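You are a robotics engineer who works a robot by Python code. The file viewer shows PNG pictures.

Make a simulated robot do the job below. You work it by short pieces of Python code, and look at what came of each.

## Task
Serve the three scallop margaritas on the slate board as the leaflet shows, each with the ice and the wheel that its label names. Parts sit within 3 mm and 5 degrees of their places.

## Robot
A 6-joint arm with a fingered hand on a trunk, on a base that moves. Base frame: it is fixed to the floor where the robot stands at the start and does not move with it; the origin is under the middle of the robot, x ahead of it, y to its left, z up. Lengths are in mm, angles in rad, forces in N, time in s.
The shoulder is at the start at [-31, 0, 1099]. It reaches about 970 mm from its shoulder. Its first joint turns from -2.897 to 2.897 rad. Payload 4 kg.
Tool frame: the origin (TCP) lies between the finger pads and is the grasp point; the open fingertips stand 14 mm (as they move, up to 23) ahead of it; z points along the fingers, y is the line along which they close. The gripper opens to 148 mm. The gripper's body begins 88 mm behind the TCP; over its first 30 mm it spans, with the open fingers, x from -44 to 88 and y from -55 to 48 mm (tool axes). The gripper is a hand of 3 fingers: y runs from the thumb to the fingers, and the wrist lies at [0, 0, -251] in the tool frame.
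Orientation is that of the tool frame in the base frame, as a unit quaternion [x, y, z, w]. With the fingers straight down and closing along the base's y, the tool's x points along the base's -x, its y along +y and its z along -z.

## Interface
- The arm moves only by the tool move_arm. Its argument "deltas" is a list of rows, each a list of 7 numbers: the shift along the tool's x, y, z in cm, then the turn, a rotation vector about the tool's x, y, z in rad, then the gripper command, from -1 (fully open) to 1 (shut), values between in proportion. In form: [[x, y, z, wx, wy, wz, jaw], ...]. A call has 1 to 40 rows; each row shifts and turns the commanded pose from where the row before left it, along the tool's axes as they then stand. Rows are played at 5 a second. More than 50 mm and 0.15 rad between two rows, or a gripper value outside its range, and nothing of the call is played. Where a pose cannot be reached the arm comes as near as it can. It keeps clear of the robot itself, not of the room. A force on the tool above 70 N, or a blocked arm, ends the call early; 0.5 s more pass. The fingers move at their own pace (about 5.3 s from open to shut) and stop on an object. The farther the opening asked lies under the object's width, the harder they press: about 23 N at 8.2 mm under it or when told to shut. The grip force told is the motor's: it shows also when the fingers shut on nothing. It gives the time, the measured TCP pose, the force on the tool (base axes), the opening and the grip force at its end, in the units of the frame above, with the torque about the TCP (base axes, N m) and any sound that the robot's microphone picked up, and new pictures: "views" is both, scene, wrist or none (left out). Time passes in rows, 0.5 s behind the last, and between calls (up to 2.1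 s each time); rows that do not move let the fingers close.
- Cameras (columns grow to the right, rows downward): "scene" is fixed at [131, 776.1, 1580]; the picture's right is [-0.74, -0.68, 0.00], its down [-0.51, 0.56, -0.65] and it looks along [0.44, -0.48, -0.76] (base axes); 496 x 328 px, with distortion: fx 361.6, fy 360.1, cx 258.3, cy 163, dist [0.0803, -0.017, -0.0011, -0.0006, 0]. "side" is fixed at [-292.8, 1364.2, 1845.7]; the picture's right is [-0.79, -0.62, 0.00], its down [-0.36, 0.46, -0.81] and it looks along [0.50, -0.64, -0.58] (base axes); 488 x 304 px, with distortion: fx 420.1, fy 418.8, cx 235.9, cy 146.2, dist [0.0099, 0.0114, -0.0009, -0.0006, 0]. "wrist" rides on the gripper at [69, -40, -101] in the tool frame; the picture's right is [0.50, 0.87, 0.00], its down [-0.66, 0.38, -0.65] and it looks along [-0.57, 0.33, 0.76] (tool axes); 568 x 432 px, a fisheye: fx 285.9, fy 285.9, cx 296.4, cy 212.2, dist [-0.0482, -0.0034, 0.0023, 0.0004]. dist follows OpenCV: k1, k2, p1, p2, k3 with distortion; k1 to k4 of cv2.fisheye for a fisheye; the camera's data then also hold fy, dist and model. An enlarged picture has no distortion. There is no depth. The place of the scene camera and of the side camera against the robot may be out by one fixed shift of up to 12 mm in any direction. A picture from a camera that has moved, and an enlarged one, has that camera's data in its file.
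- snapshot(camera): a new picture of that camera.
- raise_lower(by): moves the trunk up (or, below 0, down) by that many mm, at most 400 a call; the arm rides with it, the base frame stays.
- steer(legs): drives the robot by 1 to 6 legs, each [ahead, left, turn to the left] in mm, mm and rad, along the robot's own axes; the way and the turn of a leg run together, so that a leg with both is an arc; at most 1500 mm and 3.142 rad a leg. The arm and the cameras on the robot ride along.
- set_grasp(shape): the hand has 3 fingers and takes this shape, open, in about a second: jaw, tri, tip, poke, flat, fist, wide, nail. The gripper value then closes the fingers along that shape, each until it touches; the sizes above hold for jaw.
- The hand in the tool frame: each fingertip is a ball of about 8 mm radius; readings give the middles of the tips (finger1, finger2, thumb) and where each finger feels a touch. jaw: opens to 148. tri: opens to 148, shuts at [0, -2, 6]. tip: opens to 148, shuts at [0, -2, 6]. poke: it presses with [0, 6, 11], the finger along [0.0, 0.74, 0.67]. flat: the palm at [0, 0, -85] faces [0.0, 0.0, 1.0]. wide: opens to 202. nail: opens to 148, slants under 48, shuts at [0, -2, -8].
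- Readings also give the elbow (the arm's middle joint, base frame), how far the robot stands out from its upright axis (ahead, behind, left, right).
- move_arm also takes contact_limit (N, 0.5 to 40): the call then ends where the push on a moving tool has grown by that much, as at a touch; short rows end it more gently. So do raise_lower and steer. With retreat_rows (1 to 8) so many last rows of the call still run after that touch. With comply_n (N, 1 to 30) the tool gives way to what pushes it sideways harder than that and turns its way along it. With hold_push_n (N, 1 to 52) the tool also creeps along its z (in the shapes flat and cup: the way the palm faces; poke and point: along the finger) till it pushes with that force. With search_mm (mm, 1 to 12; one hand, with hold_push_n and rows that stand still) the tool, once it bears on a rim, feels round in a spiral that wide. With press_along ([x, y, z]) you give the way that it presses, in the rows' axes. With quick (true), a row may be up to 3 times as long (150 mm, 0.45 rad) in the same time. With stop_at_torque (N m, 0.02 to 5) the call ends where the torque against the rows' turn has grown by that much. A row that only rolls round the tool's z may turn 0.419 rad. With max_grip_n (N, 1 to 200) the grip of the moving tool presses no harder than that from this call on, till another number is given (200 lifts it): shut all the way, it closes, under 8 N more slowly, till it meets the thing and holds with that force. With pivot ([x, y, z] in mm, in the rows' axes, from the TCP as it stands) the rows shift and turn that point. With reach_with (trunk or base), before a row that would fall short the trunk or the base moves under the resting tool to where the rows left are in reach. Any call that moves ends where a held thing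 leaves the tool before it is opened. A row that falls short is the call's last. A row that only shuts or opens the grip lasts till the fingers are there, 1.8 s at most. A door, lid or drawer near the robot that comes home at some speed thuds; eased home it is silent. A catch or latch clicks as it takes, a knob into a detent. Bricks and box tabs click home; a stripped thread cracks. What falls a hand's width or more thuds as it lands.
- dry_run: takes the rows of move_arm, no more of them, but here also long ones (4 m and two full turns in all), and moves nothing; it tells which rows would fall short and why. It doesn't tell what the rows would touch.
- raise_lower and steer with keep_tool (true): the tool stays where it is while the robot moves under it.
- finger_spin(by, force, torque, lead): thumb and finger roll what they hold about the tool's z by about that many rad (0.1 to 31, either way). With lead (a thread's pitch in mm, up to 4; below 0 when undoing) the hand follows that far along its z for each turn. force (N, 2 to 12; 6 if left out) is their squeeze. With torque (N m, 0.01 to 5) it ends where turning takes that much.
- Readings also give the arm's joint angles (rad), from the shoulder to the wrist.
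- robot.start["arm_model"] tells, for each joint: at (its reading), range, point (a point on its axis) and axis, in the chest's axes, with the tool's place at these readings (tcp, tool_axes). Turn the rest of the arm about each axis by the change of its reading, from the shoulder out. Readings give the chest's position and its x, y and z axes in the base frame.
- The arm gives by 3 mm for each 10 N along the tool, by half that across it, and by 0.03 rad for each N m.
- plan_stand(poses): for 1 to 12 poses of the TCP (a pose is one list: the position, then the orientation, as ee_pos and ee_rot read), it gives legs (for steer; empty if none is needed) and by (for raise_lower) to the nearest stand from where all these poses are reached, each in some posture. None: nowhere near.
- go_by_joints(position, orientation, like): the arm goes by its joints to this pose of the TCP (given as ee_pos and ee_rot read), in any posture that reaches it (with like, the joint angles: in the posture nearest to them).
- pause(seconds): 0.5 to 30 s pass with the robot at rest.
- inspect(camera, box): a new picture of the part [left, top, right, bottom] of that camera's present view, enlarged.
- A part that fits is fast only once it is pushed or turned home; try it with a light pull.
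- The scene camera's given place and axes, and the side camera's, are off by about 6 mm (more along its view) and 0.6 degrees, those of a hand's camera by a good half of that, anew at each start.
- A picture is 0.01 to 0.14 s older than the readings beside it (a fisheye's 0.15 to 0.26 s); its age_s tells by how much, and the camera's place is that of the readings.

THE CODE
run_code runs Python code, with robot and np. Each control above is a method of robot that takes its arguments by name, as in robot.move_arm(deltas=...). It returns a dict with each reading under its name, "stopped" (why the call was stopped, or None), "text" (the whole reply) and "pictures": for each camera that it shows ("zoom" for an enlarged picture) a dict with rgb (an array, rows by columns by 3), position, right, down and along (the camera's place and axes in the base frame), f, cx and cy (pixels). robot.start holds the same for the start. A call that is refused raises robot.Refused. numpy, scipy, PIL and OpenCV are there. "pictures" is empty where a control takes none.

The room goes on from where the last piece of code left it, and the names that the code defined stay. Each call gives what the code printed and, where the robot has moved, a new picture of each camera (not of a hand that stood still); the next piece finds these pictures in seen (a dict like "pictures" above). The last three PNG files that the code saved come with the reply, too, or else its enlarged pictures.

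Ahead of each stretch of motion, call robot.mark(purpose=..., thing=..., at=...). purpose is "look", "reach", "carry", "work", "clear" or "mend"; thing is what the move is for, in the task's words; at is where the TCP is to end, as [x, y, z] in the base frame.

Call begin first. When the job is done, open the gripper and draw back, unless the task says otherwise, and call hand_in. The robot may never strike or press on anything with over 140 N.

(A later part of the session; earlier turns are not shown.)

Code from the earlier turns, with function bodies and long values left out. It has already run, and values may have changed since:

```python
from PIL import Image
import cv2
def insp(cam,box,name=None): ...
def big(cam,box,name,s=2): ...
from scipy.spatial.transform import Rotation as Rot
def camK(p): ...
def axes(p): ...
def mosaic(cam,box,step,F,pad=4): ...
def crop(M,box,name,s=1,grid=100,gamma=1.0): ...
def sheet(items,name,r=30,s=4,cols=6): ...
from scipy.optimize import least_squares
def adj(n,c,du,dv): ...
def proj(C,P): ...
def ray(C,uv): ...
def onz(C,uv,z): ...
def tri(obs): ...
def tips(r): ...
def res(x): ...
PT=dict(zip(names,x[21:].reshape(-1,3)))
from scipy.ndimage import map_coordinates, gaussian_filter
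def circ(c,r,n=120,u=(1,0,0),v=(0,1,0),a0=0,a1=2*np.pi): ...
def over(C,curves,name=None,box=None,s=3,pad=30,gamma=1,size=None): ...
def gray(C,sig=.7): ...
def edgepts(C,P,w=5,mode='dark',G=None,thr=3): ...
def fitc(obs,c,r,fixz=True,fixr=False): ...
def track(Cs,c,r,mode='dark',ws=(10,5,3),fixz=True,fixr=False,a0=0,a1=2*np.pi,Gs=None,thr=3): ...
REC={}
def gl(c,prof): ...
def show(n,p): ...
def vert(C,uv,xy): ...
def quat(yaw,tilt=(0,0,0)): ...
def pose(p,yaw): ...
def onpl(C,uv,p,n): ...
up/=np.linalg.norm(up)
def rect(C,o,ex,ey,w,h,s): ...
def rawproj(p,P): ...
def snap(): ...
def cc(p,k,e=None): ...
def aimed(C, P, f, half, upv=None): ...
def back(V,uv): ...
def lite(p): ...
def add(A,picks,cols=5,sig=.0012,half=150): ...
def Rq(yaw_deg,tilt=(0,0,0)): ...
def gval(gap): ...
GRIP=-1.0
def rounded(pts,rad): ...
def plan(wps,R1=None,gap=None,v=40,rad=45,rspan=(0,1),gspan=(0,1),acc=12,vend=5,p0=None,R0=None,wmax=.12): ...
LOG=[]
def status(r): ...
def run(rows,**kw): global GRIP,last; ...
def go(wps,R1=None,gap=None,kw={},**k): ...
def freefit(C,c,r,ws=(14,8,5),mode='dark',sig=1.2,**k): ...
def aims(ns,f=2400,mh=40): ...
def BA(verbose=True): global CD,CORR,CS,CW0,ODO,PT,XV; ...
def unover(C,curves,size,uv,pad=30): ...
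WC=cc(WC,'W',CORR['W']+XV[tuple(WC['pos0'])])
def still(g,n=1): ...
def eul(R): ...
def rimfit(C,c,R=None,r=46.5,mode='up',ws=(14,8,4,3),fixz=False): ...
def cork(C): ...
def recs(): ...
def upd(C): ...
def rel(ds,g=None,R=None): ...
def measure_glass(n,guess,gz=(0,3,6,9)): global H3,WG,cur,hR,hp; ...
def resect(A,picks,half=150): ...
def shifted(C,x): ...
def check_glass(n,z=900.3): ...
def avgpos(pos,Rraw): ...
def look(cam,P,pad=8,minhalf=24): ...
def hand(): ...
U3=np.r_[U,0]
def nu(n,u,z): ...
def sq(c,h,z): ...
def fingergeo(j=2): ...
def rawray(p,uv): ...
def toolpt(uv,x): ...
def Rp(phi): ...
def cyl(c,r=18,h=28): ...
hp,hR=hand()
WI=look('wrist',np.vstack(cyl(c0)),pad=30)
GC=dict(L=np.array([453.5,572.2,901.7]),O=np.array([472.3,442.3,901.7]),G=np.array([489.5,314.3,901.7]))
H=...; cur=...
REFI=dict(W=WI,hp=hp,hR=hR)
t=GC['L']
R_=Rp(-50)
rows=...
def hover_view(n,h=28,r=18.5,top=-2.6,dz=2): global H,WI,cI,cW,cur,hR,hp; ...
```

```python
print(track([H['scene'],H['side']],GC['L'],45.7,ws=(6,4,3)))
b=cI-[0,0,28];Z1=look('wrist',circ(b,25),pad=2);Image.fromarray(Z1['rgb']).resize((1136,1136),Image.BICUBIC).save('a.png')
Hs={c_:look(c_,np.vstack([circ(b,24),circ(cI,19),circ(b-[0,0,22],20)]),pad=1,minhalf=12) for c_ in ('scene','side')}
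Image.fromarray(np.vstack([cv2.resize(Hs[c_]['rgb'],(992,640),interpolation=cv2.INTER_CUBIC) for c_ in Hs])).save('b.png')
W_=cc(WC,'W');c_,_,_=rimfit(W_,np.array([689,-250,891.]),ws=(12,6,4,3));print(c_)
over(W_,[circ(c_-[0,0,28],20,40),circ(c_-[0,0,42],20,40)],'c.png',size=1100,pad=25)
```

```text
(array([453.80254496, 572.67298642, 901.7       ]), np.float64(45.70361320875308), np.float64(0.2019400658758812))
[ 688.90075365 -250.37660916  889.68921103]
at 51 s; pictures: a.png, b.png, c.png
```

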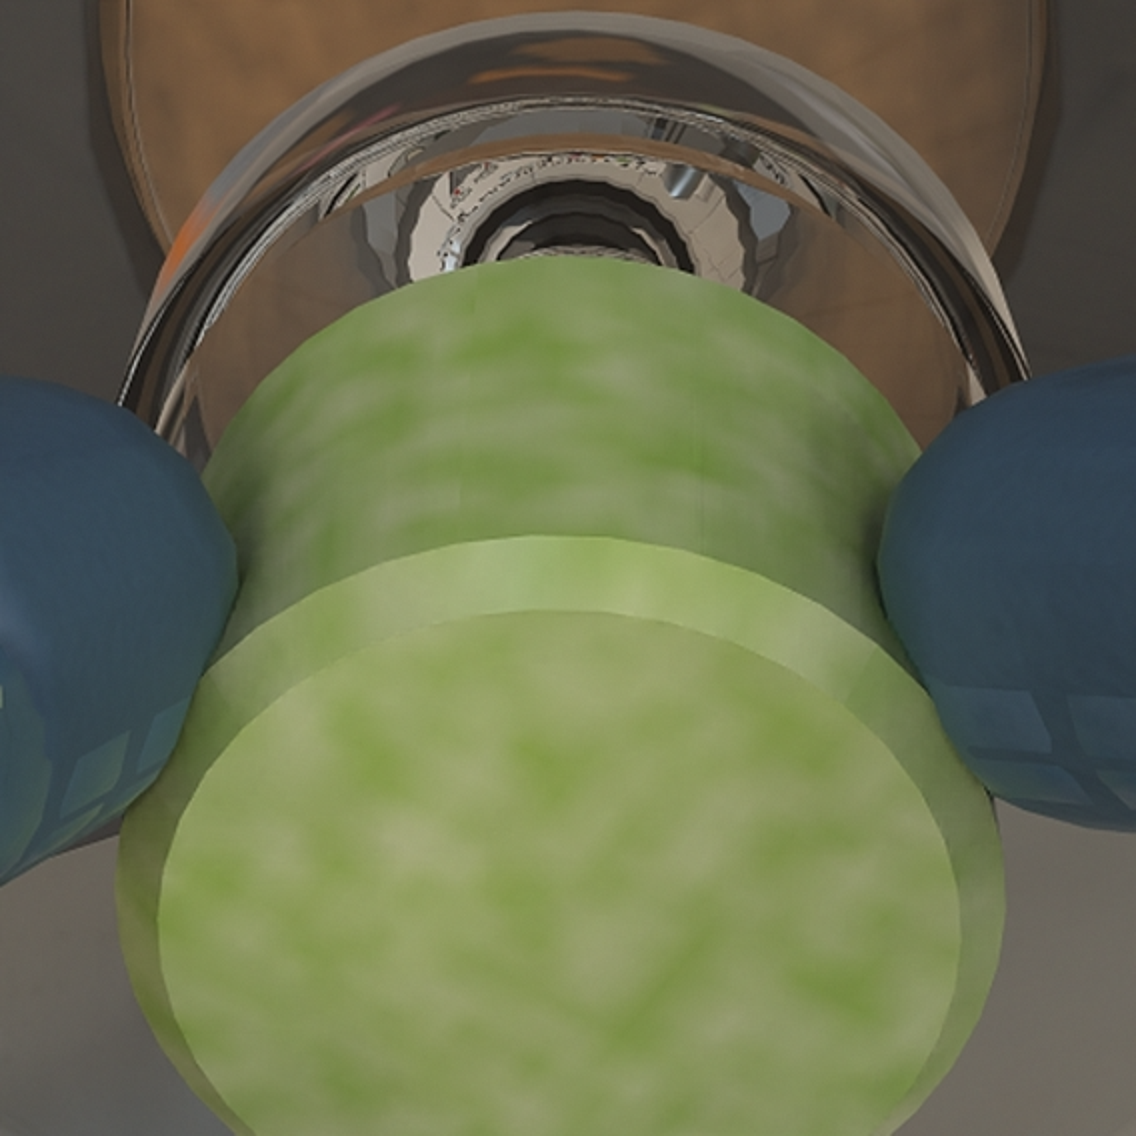

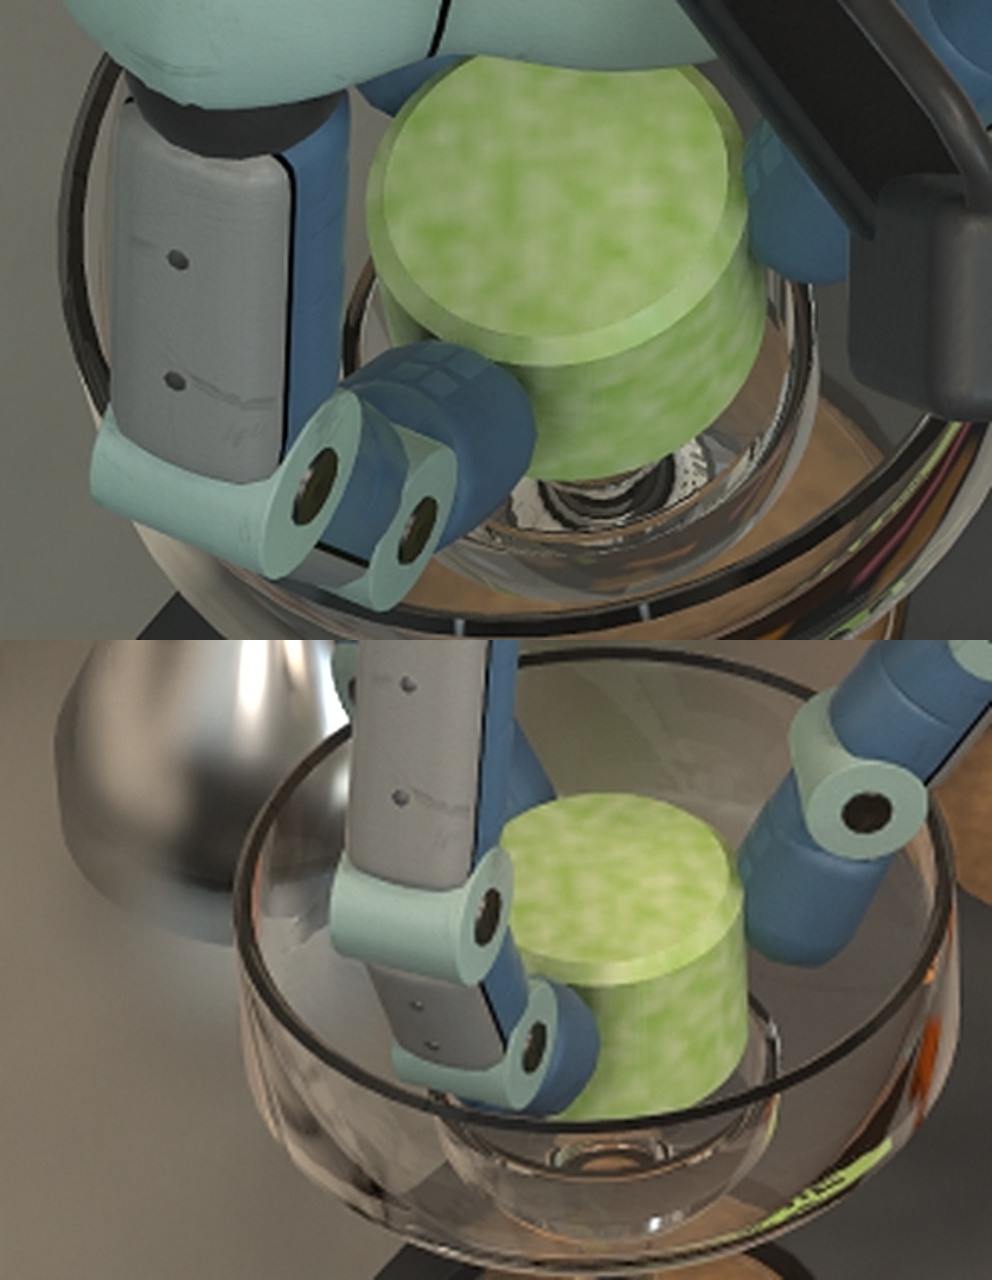

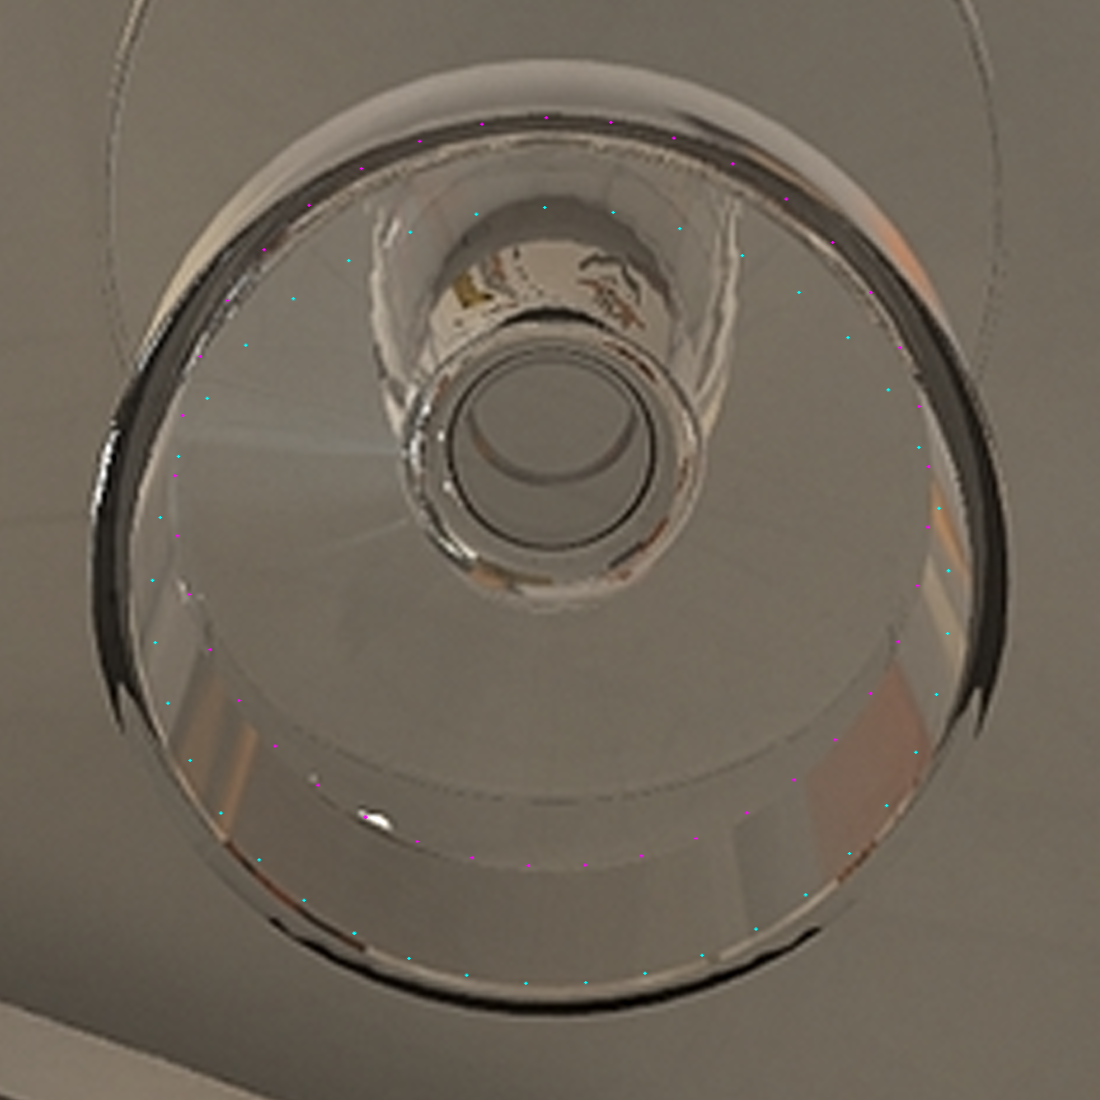

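```python
GC['L'][:2]=[453.8,572.67]
run(rel([[0,0,1.2],[-.5,1.0,.2],[0,0,-1.5],[0,0,-1.5],[0,0,-2],[0,0,-2.5],[0,0,-2.5],[0,0,-2.5],[0,0,-2.5],[0,0,-2]]),contact_limit=3.5)
hover_view('L')
```

```text
t 52.9 pos [452.9, 572.6, 902.2] yaw,ty,tx [-41.94   0.25  -0.02] F [1.0, 0.8, 1.0] M [0.04, 0.0, 0.01] gap 35.5 gf 7.5 stop stopped in row 6: the force on the tool changed by as much as was asked; the commanded pose now lies on the row's line, as far along as the tool got
  tips [[21.5, 11.5, 4.9], [-21.0, 10.8, 4.8], [0.0, -24.3, 5.3]] q [-1.07, 0.572, 0.0, 1.731, -0.19, 0.777, 0.367] chest [166.3, 119.2, 1104.1]
   ['touch: [[16.4, 7.8, 4.5], [-15.8, 8.3, 5.2], [0.8, -19.0, 4.6]]', "joints allow a turn about the tool's z of: [2.618, -3.316]", "stopped in row 6: the force on the tool changed by as much as was asked; the commanded pose now lies on the row's line, as far along as the tool got"]
hand [453.1 572.8 901.4] n,u= 528.0 504.6
[-42.     0.06  -0.07]
rim by wrist [453.63 571.45 904.53] 77 0.21 model [453.8  572.67 901.7 ] part [452.78 572.41 904.02]
at 53 s; pictures: scene, wrist, side, a.png, c.png
```

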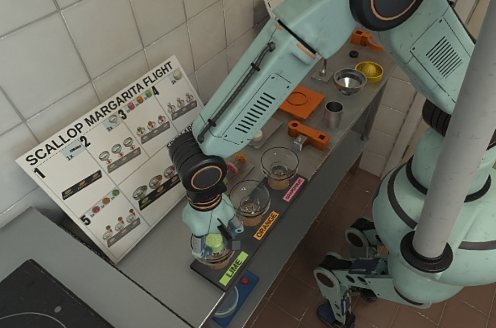

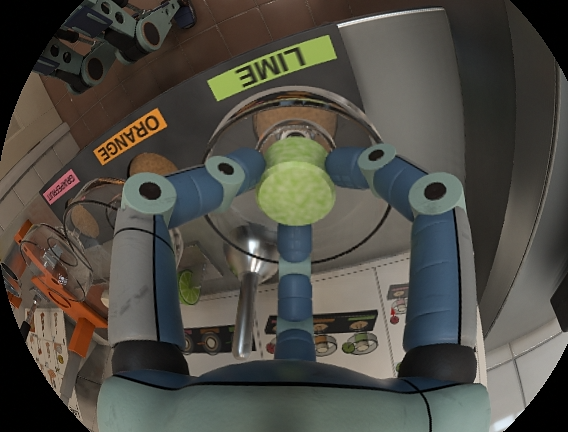

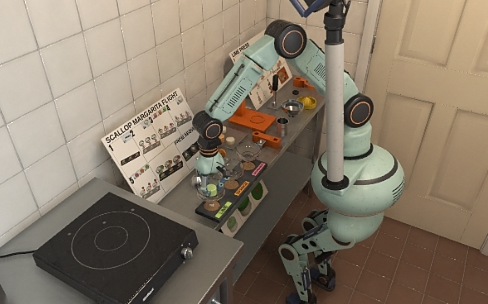

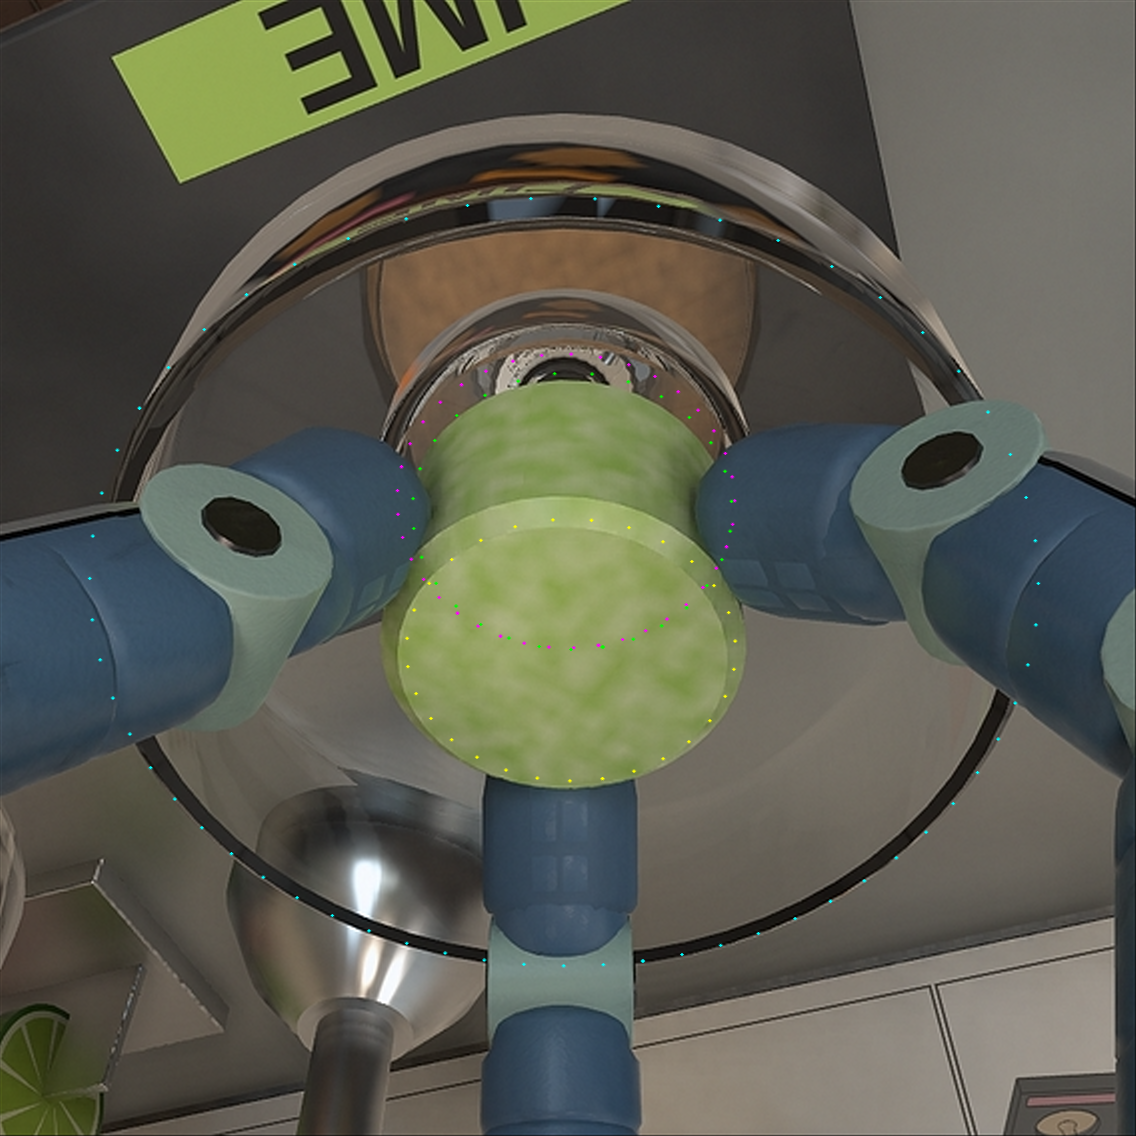

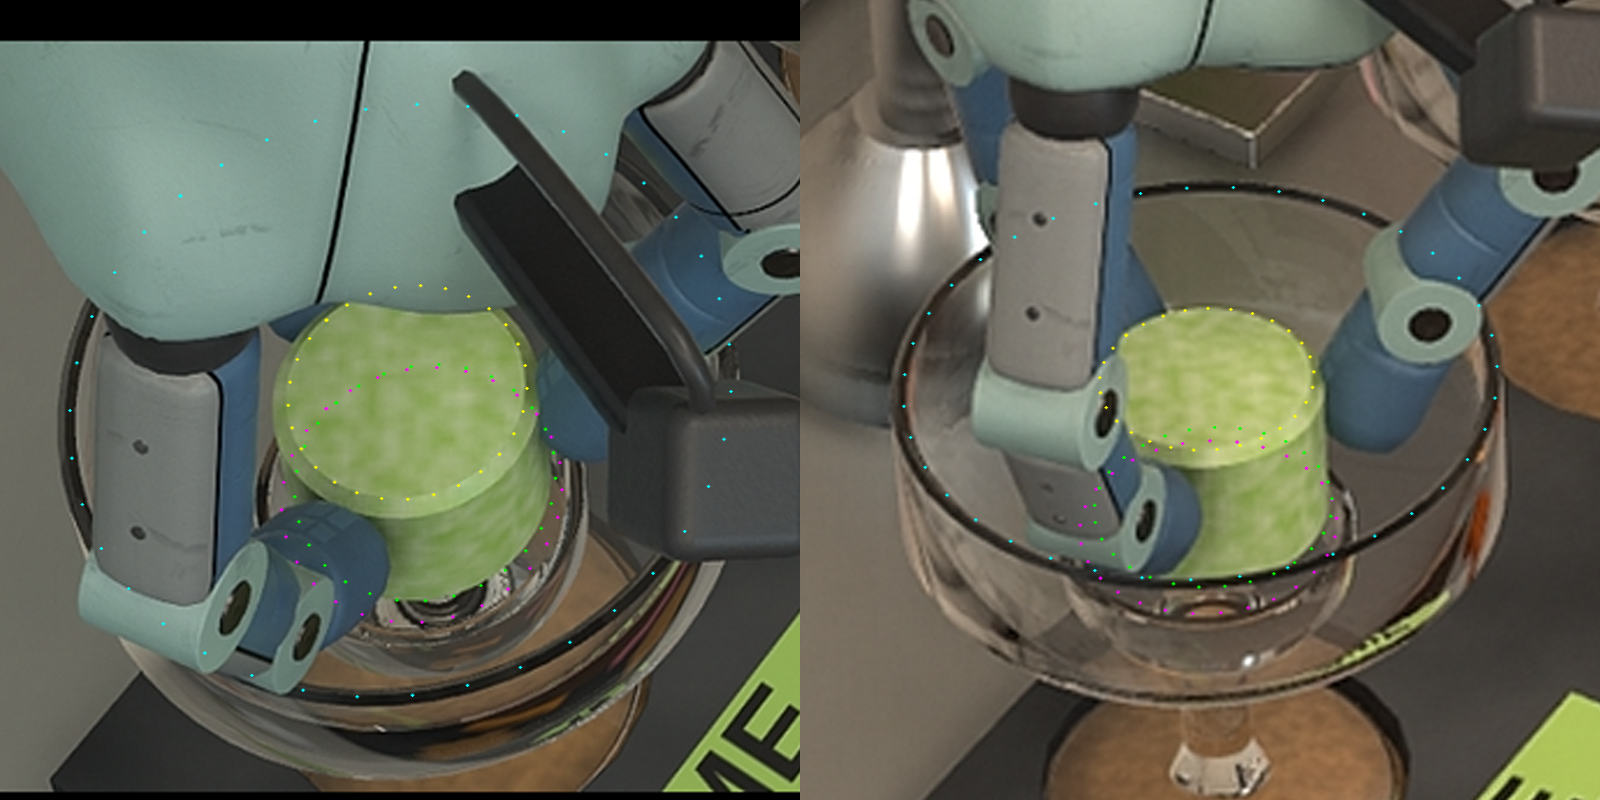

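```python
def tcirc(x,r,d,n=120,a0=0,a1=2*np.pi):
    R=Rot.from_rotvec([x[3],x[4],0]);return np.array(x[:3])+R.apply(circ([0,0,-d],r,n,a0=a0,a1=a1))
def cres(x,C,pts,r,d):
    R=Rot.from_rotvec([x[3],x[4],0]);c=np.array(x[:3])+R.apply([0,0,-d]);return np.linalg.norm(onpl(C,pts,c,R.apply([0,0,1]))-c,axis=1)-r
def fit5(x,specs,ws=(6,4,3,2),tiltsd=.05,show_=None,thr=3):
    # specs: (C,G,r,d,mode,half-arc toward camera or None)
    x=np.array(x,float)
    for w in ws:
        ob=[]
        for C,G,r,d,mode,arc in specs:
            a=np.arctan2(*(C['position']-x[:3])[[1,0]]);a0,a1=(0,2*np.pi) if arc is None else (a-arc,a+arc)
            ob.append((C,edgepts(C,tcirc(x,r,d,100,a0,a1),w,mode,G,thr),r,d))
        s=least_squares(lambda y:np.r_[np.concatenate([cres(y,*o) for o in ob]),y[3:]/tiltsd*.2],x,loss='cauchy',f_scale=.2,x_scale=[1,1,1,.03,.03]);x=s.x
    print('fit',x[:3].round(2),'tilt deg',np.degrees(x[3:]).round(2),[(len(o[1]),round(float(np.median(cres(x,*o))),2)) for o in ob]);return x
def green(C):
    a=gaussian_filter(C['rgb'].astype(np.float32),(.8,.8,0));return a.max(2)-a.min(2)
HS,HD=H['scene'],H['side']
xg=fit5([*GC['L'],0,0],[(C,gray(C,1),45.75,0,'dark',None) for C in (HS,HD)],ws=(8,5,3,3))
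xw=fit5([*cW,0,0],[(WI,gray(WI,1),47,0,'up',None),(WI,gray(WI,1),44.5,0,'down',None)],thr=6)
dW=np.r_[xg[:3]-xw[:3],0,0,0];W_=shifted(WI,dW)
sp=lambda C:[(C,gray(C,1),16.5,0,'abs',1.9),(C,gray(C,1),18.5,2,'abs',1.6),(C,green(C),18.5,26,'down',1.2)]
xi=fit5([*(cI-[0,0,2]),0,0],sp(HS)+sp(HD)+sp(W_),ws=(4,3,3,2),thr=1.5)
print('ice bottom',tcirc(xi,0,28,1).round(2),'well mouth',tcirc(xg,0,28,1).round(2))
cur=[tcirc(xi,16.5,0,30),tcirc(xi,18.5,2,30),tcirc(xi,18.5,26,30),tcirc(xg,20.2,28.3,30),tcirc(xg,20.2,42.4,30)]
Image.fromarray(np.hstack([over(C,cur,size=600) for C in (W_,HS,HD)])).save('a.png')
Wr=REFI['W'];xr=fit5([*REFI['hp'][:2],842,0,0],sp(Wr),ws=(8,4,3,3,2),thr=1.5);print('ref in tool',REFI['hR'].inv().apply(xr[:3]-REFI['hp']))
xr=fit5([*cI,0,0],sp(WI),ws=(5,3,3,2),thr=1.5);print('now in tool',hR.inv().apply(xr[:3]-hp))
```

```text
fit [453.84 573.21 901.51] tilt deg [-0.65 -0.11] [(50, -0.17), (91, 0.02)]
fit [454.63 571.52 903.24] tilt deg [-0.7  -0.41] [(63, -0.08), (62, 0.05)]
fit [452.45 573.01 902.99] tilt deg [ 1.1  -0.62] [(93, -0.14), (96, -0.24), (78, -0.09), (90, -0.0), (77, 0.01), (63, -0.01), (94, 0.1), (85, 0.16), (90, 0.17)]
ice bottom [[452.75 573.55 875.  ]] well mouth [[453.9  572.89 873.51]]
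fit [670.16 170.33 841.96] tilt deg [0.02 0.18] [(96, -0.0), (89, 0.0), (38, 0.01)]
ref in tool [-0.784384   -0.59424037 -2.39466075]
fit [453.13 571.43 904.52] tilt deg [ 0.86 -0.42] [(95, 0.0), (85, -0.0), (93, 0.0)]
now in tool [-0.91665843 -0.99080444 -3.09843541]
at 53 s; pictures: a.png
```

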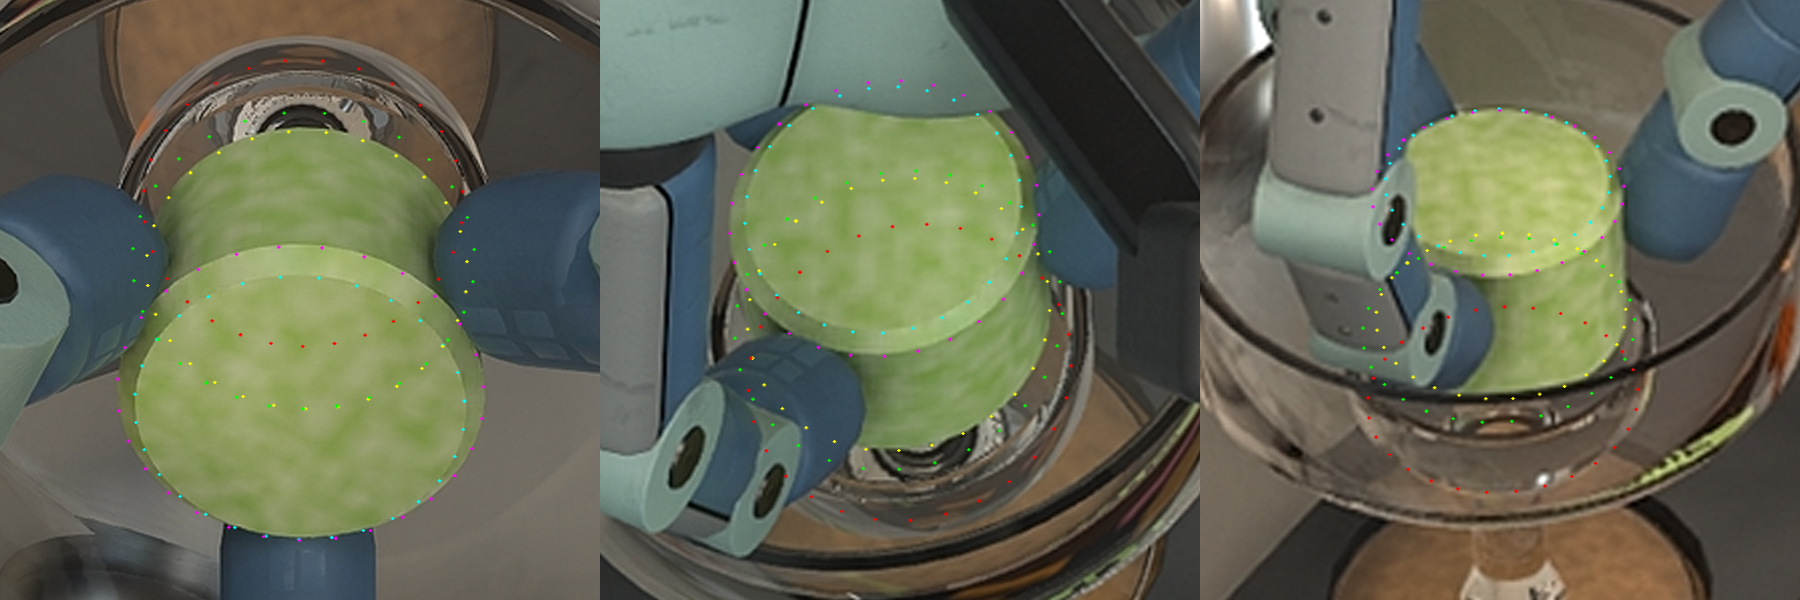

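```python
x2=fit5([453.9,570.5,903.8,0,0],sp(Z1),ws=(14,8,4,3,2),thr=1.0)
x2s=fit5([454,571.4,902.5,0,0],sp(Hs['scene'])+sp(Hs['side']),ws=(5,4,3,2),thr=1.0)
xg2=fit5([*GC['L'],0,0],[(C,gray(C,1.5),45.75,0,'dark',None) for C in Hs.values()],ws=(8,5,3,3),thr=1.5)
for n in 'OG':
    Hn=[look(c_,circ(GC[n],47),pad=5) for c_ in ('scene','side')];fit5([*GC[n],0,0],[(C,gray(C,1),45.75,0,'dark',None) for C in Hn],ws=(8,5,3,3))
Hf={c_:look(c_,np.vstack([circ(REC['L'],32),circ(REC['L']+[0,0,60],25)]),pad=1,minhalf=12) for c_ in ('scene','side')}
Image.fromarray(np.vstack([cv2.resize(Hf[c_]['rgb'],(992,640),interpolation=cv2.INTER_CUBIC) for c_ in Hf])).save('b.png')
Lw=look('wrist',np.array([PT['l1']+U3*u+up*v for u in(290,400) for v in (10,90)]),pad=2)
Image.fromarray(Lw['rgb'][::-1,::-1]).resize((1136,1136),Image.BICUBIC).save('a.png')
```

```text
fit [454.2  570.31 903.86] tilt deg [ 0.17 -0.33] [(96, -0.0), (81, 0.01), (93, -0.0)]
fit [453.82 571.35 901.94] tilt deg [ 0.64 -0.3 ] [(96, 0.01), (95, 0.0), (77, -0.01), (81, 0.06), (84, 0.07), (53, 0.05)]
fit [453.46 572.61 901.8 ] tilt deg [-0.13  0.09] [(34, -0.03), (77, -0.0)]
fit [472.46 442.19 901.51] tilt deg [-0.13 -0.21] [(92, -0.1), (68, -0.01)]
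fit [490.31 313.9  901.41] tilt deg [-0.05 -0.07] [(100, -0.0), (91, -0.01)]
at 53 s; pictures: b.png, a.png
```

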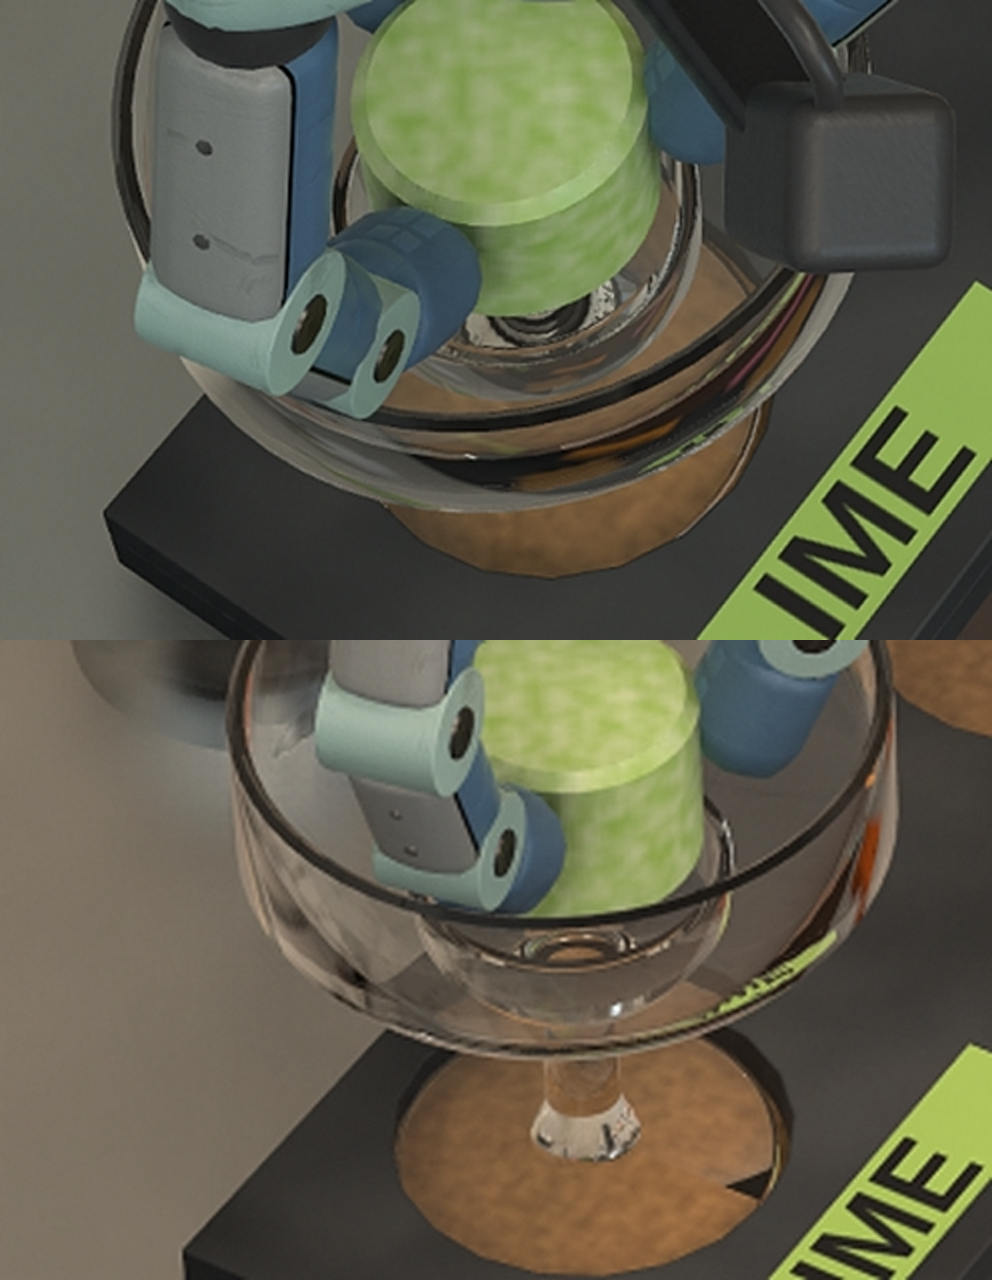

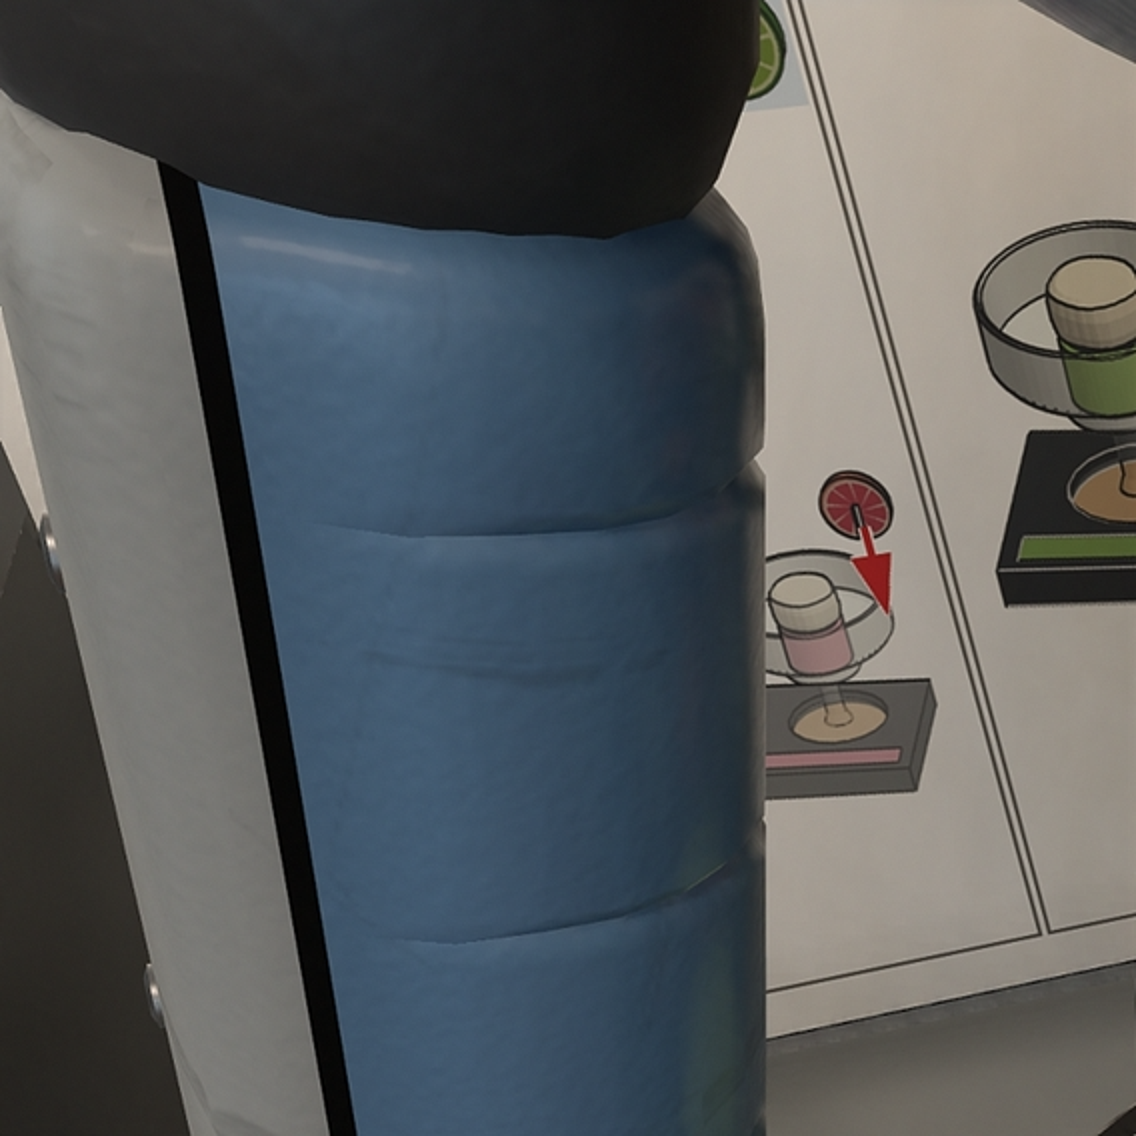

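```python
robot.mark(purpose='work',thing='press the green lime ice home into the LIME glass',at=[453.5,572.,888.])
run(still(GRIP,6),hold_push_n=6,search_mm=3,max_grip_n=14)
hover_view('L')
```

```text
t 70.0 pos [449.1, 572.4, 899.5] yaw,ty,tx [-41.94  -0.22   0.9 ] F [-0.4, -0.4, 0.4] M [-0.02, 0.03, 0.03] gap 35.3 gf 9.9 stop None
  tips [[21.4, 10.6, 5.0], [-21.0, 10.8, 4.8], [0.0, -24.3, 5.3]] q [-1.075, 0.559, 0.0, 1.763, -0.195, 0.742, 0.379] chest [166.4, 119.3, 1104.1]
   ['mean force: [-0.23, -0.46, 3.42]', 'touch: [[17.6, 7.8, 6.1], [-16.6, 7.1, 5.0], [1.0, -18.8, 6.4]]', "joints allow a turn about the tool's z of: [2.618, -3.316]", 'the tool went since the first touch: [-4.6, -1.4, -0.6]']
hand [449.8 571.6 900. ] n,u= 524.5 504.0
[-42.15  -0.29   0.8 ]
rim by wrist [453.87 572.74 904.51] 75 0.18 model [453.8  572.67 901.7 ] part [449.45 571.23 902.59]
at 70 s; pictures: scene, wrist, side, a.png, c.png
```

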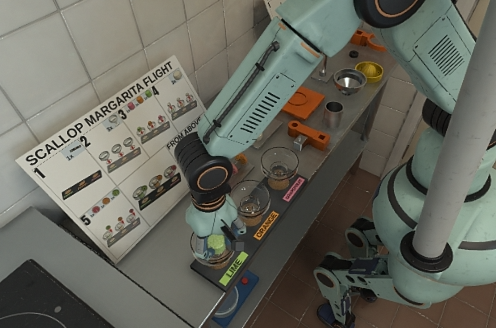

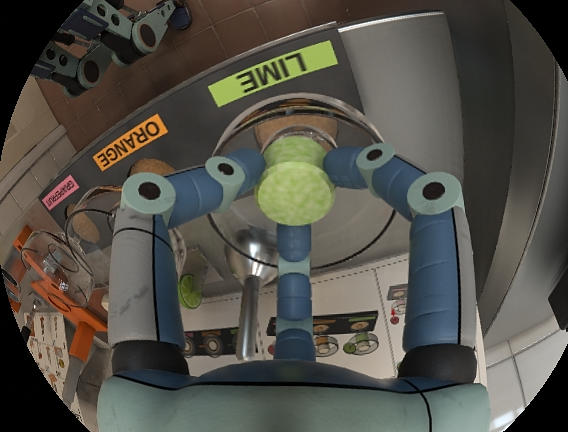

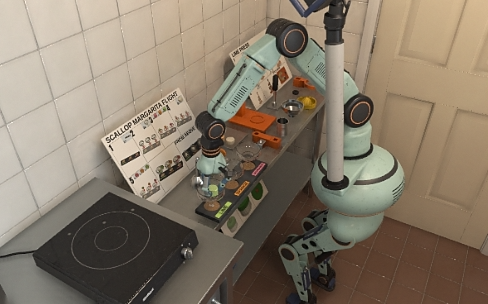

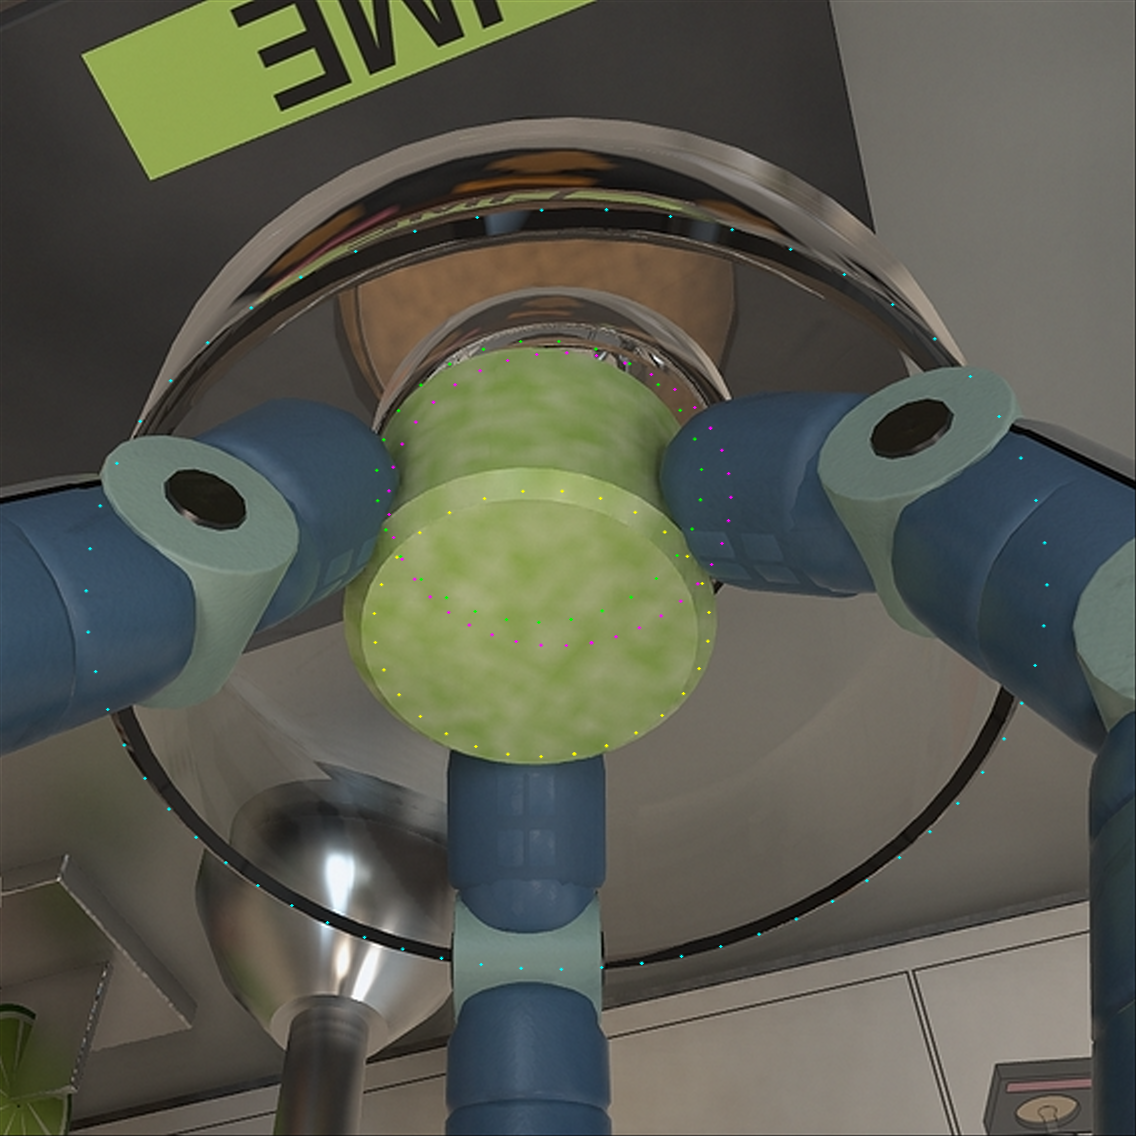

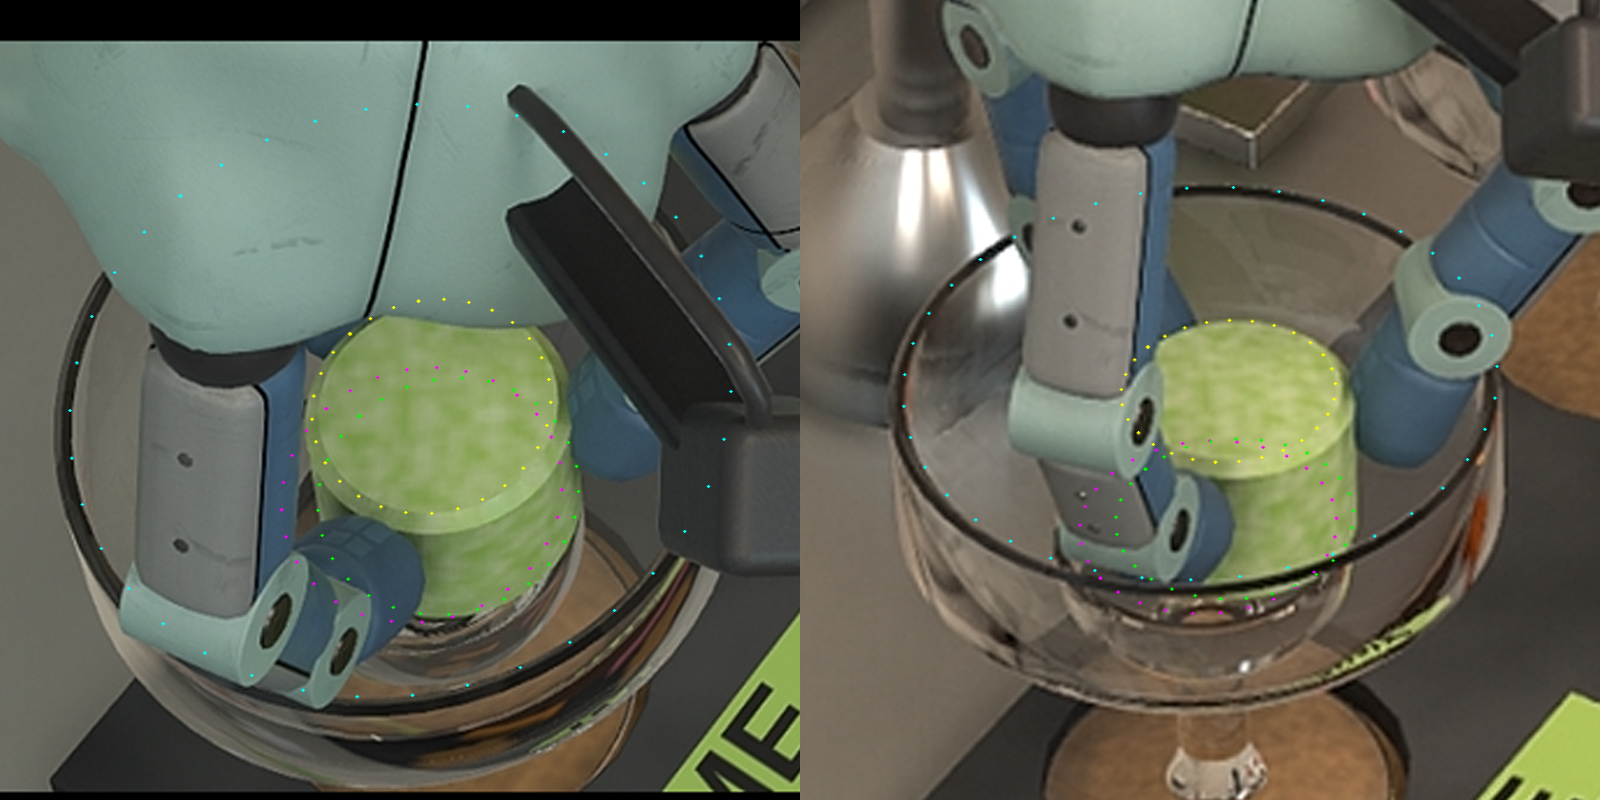

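```python
def poses(n,guess=None):
    global xg,xw,xi
    HS,HD=H['scene'],H['side']
    print('glass scene');xg=fit5([*GC[n],0,0],[(C,gray(C,1),45.75,0,'dark',None) for C in (HS,HD)],ws=(10,8,5,3,3))
    print('glass wrist');xw=fit5([*cW,0,0],[(WI,gray(WI,1),47,0,'up',None),(WI,gray(WI,1),44.5,0,'down',None)],ws=(6,5,4,3,2),thr=6)
    print('ice wrist');xi=fit5([*(hp+hR.apply([-.9,-1,-3.1])),0,0],sp(WI),ws=(6,5,3,3,2),thr=1.5);print('in tool',hR.inv().apply(xi[:3]-hp).round(2))
    Rg=Rot.from_rotvec([xw[3],xw[4],0]);print('ice bottom in glass frame',Rg.inv().apply(tcirc(xi,0,28,1)[0]-xw[:3]).round(2))
    print('ice scene');xs=fit5(xi+np.r_[xg[:3]-xw[:3],0,0],sp(HS)+sp(HD),ws=(4,3,3,2),thr=1.5)
poses('L')
for r_ in LOG[-5:]: print(r_['contact_force'],r_['moment'],r_.get('touch'))
Hf={c_:look(c_,np.vstack([circ(REC['L'],32),circ(GC['L'],50),circ(GC['L']+[0,0,40],55)]),pad=1,minhalf=12) for c_ in ('scene','side')}
Image.fromarray(np.vstack([cv2.resize(Hf[c_]['rgb'],(1240,790),interpolation=cv2.INTER_CUBIC) for c_ in Hf])).save('b.png')
```

```text
glass scene
fit [453.15 574.46 901.66] tilt deg [-0.67 -0.54] [(57, -0.0), (87, -0.01)]
glass wrist
fit [455.11 572.64 902.81] tilt deg [-0.78 -0.67] [(67, -0.0), (57, 0.03)]
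ice wrist
fit [449.59 569.92 903.34] tilt deg [ 1.29 -0.17] [(94, -0.0), (88, -0.0), (91, 0.0)]
in tool [-0.98 -1.36 -3.37]
ice bottom in glass frame [ -5.76  -1.71 -27.42]
ice scene
fit [448.47 570.79 900.92] tilt deg [1.95 0.1 ] [(91, 0.01), (93, 0.01), (82, -0.01), (75, -0.11), (79, -0.04), (49, 0.34)]
[-0.8, -0.4, -0.1] [-0.02, 0.0, -0.02] [[17.7, 7.4, 6.6], [-16.1, 8.0, 4.4], [0.7, -18.6, 5.8]]
[-0.4, -0.2, 1.0] [0.05, -0.02, -0.02] [[17.4, 8.2, 4.8], [-16.5, 7.3, 4.9], [0.3, -19.0, 5.2]]
[0.1, -0.5, 0.8] [0.01, 0.0, 0.02] [[17.2, 7.4, 4.9], [-15.8, 8.3, 5.1], [0.5, -19.3, 6.3]]
[1.0, 0.8, 1.0] [0.04, 0.0, 0.01] [[16.4, 7.8, 4.5], [-15.8, 8.3, 5.2], [0.8, -19.0, 4.6]]
[-0.4, -0.4, 0.4] [-0.02, 0.03, 0.03] [[17.6, 7.8, 6.1], [-16.6, 7.1, 5.0], [1.0, -18.8, 6.4]]
at 70 s; pictures: b.png
```

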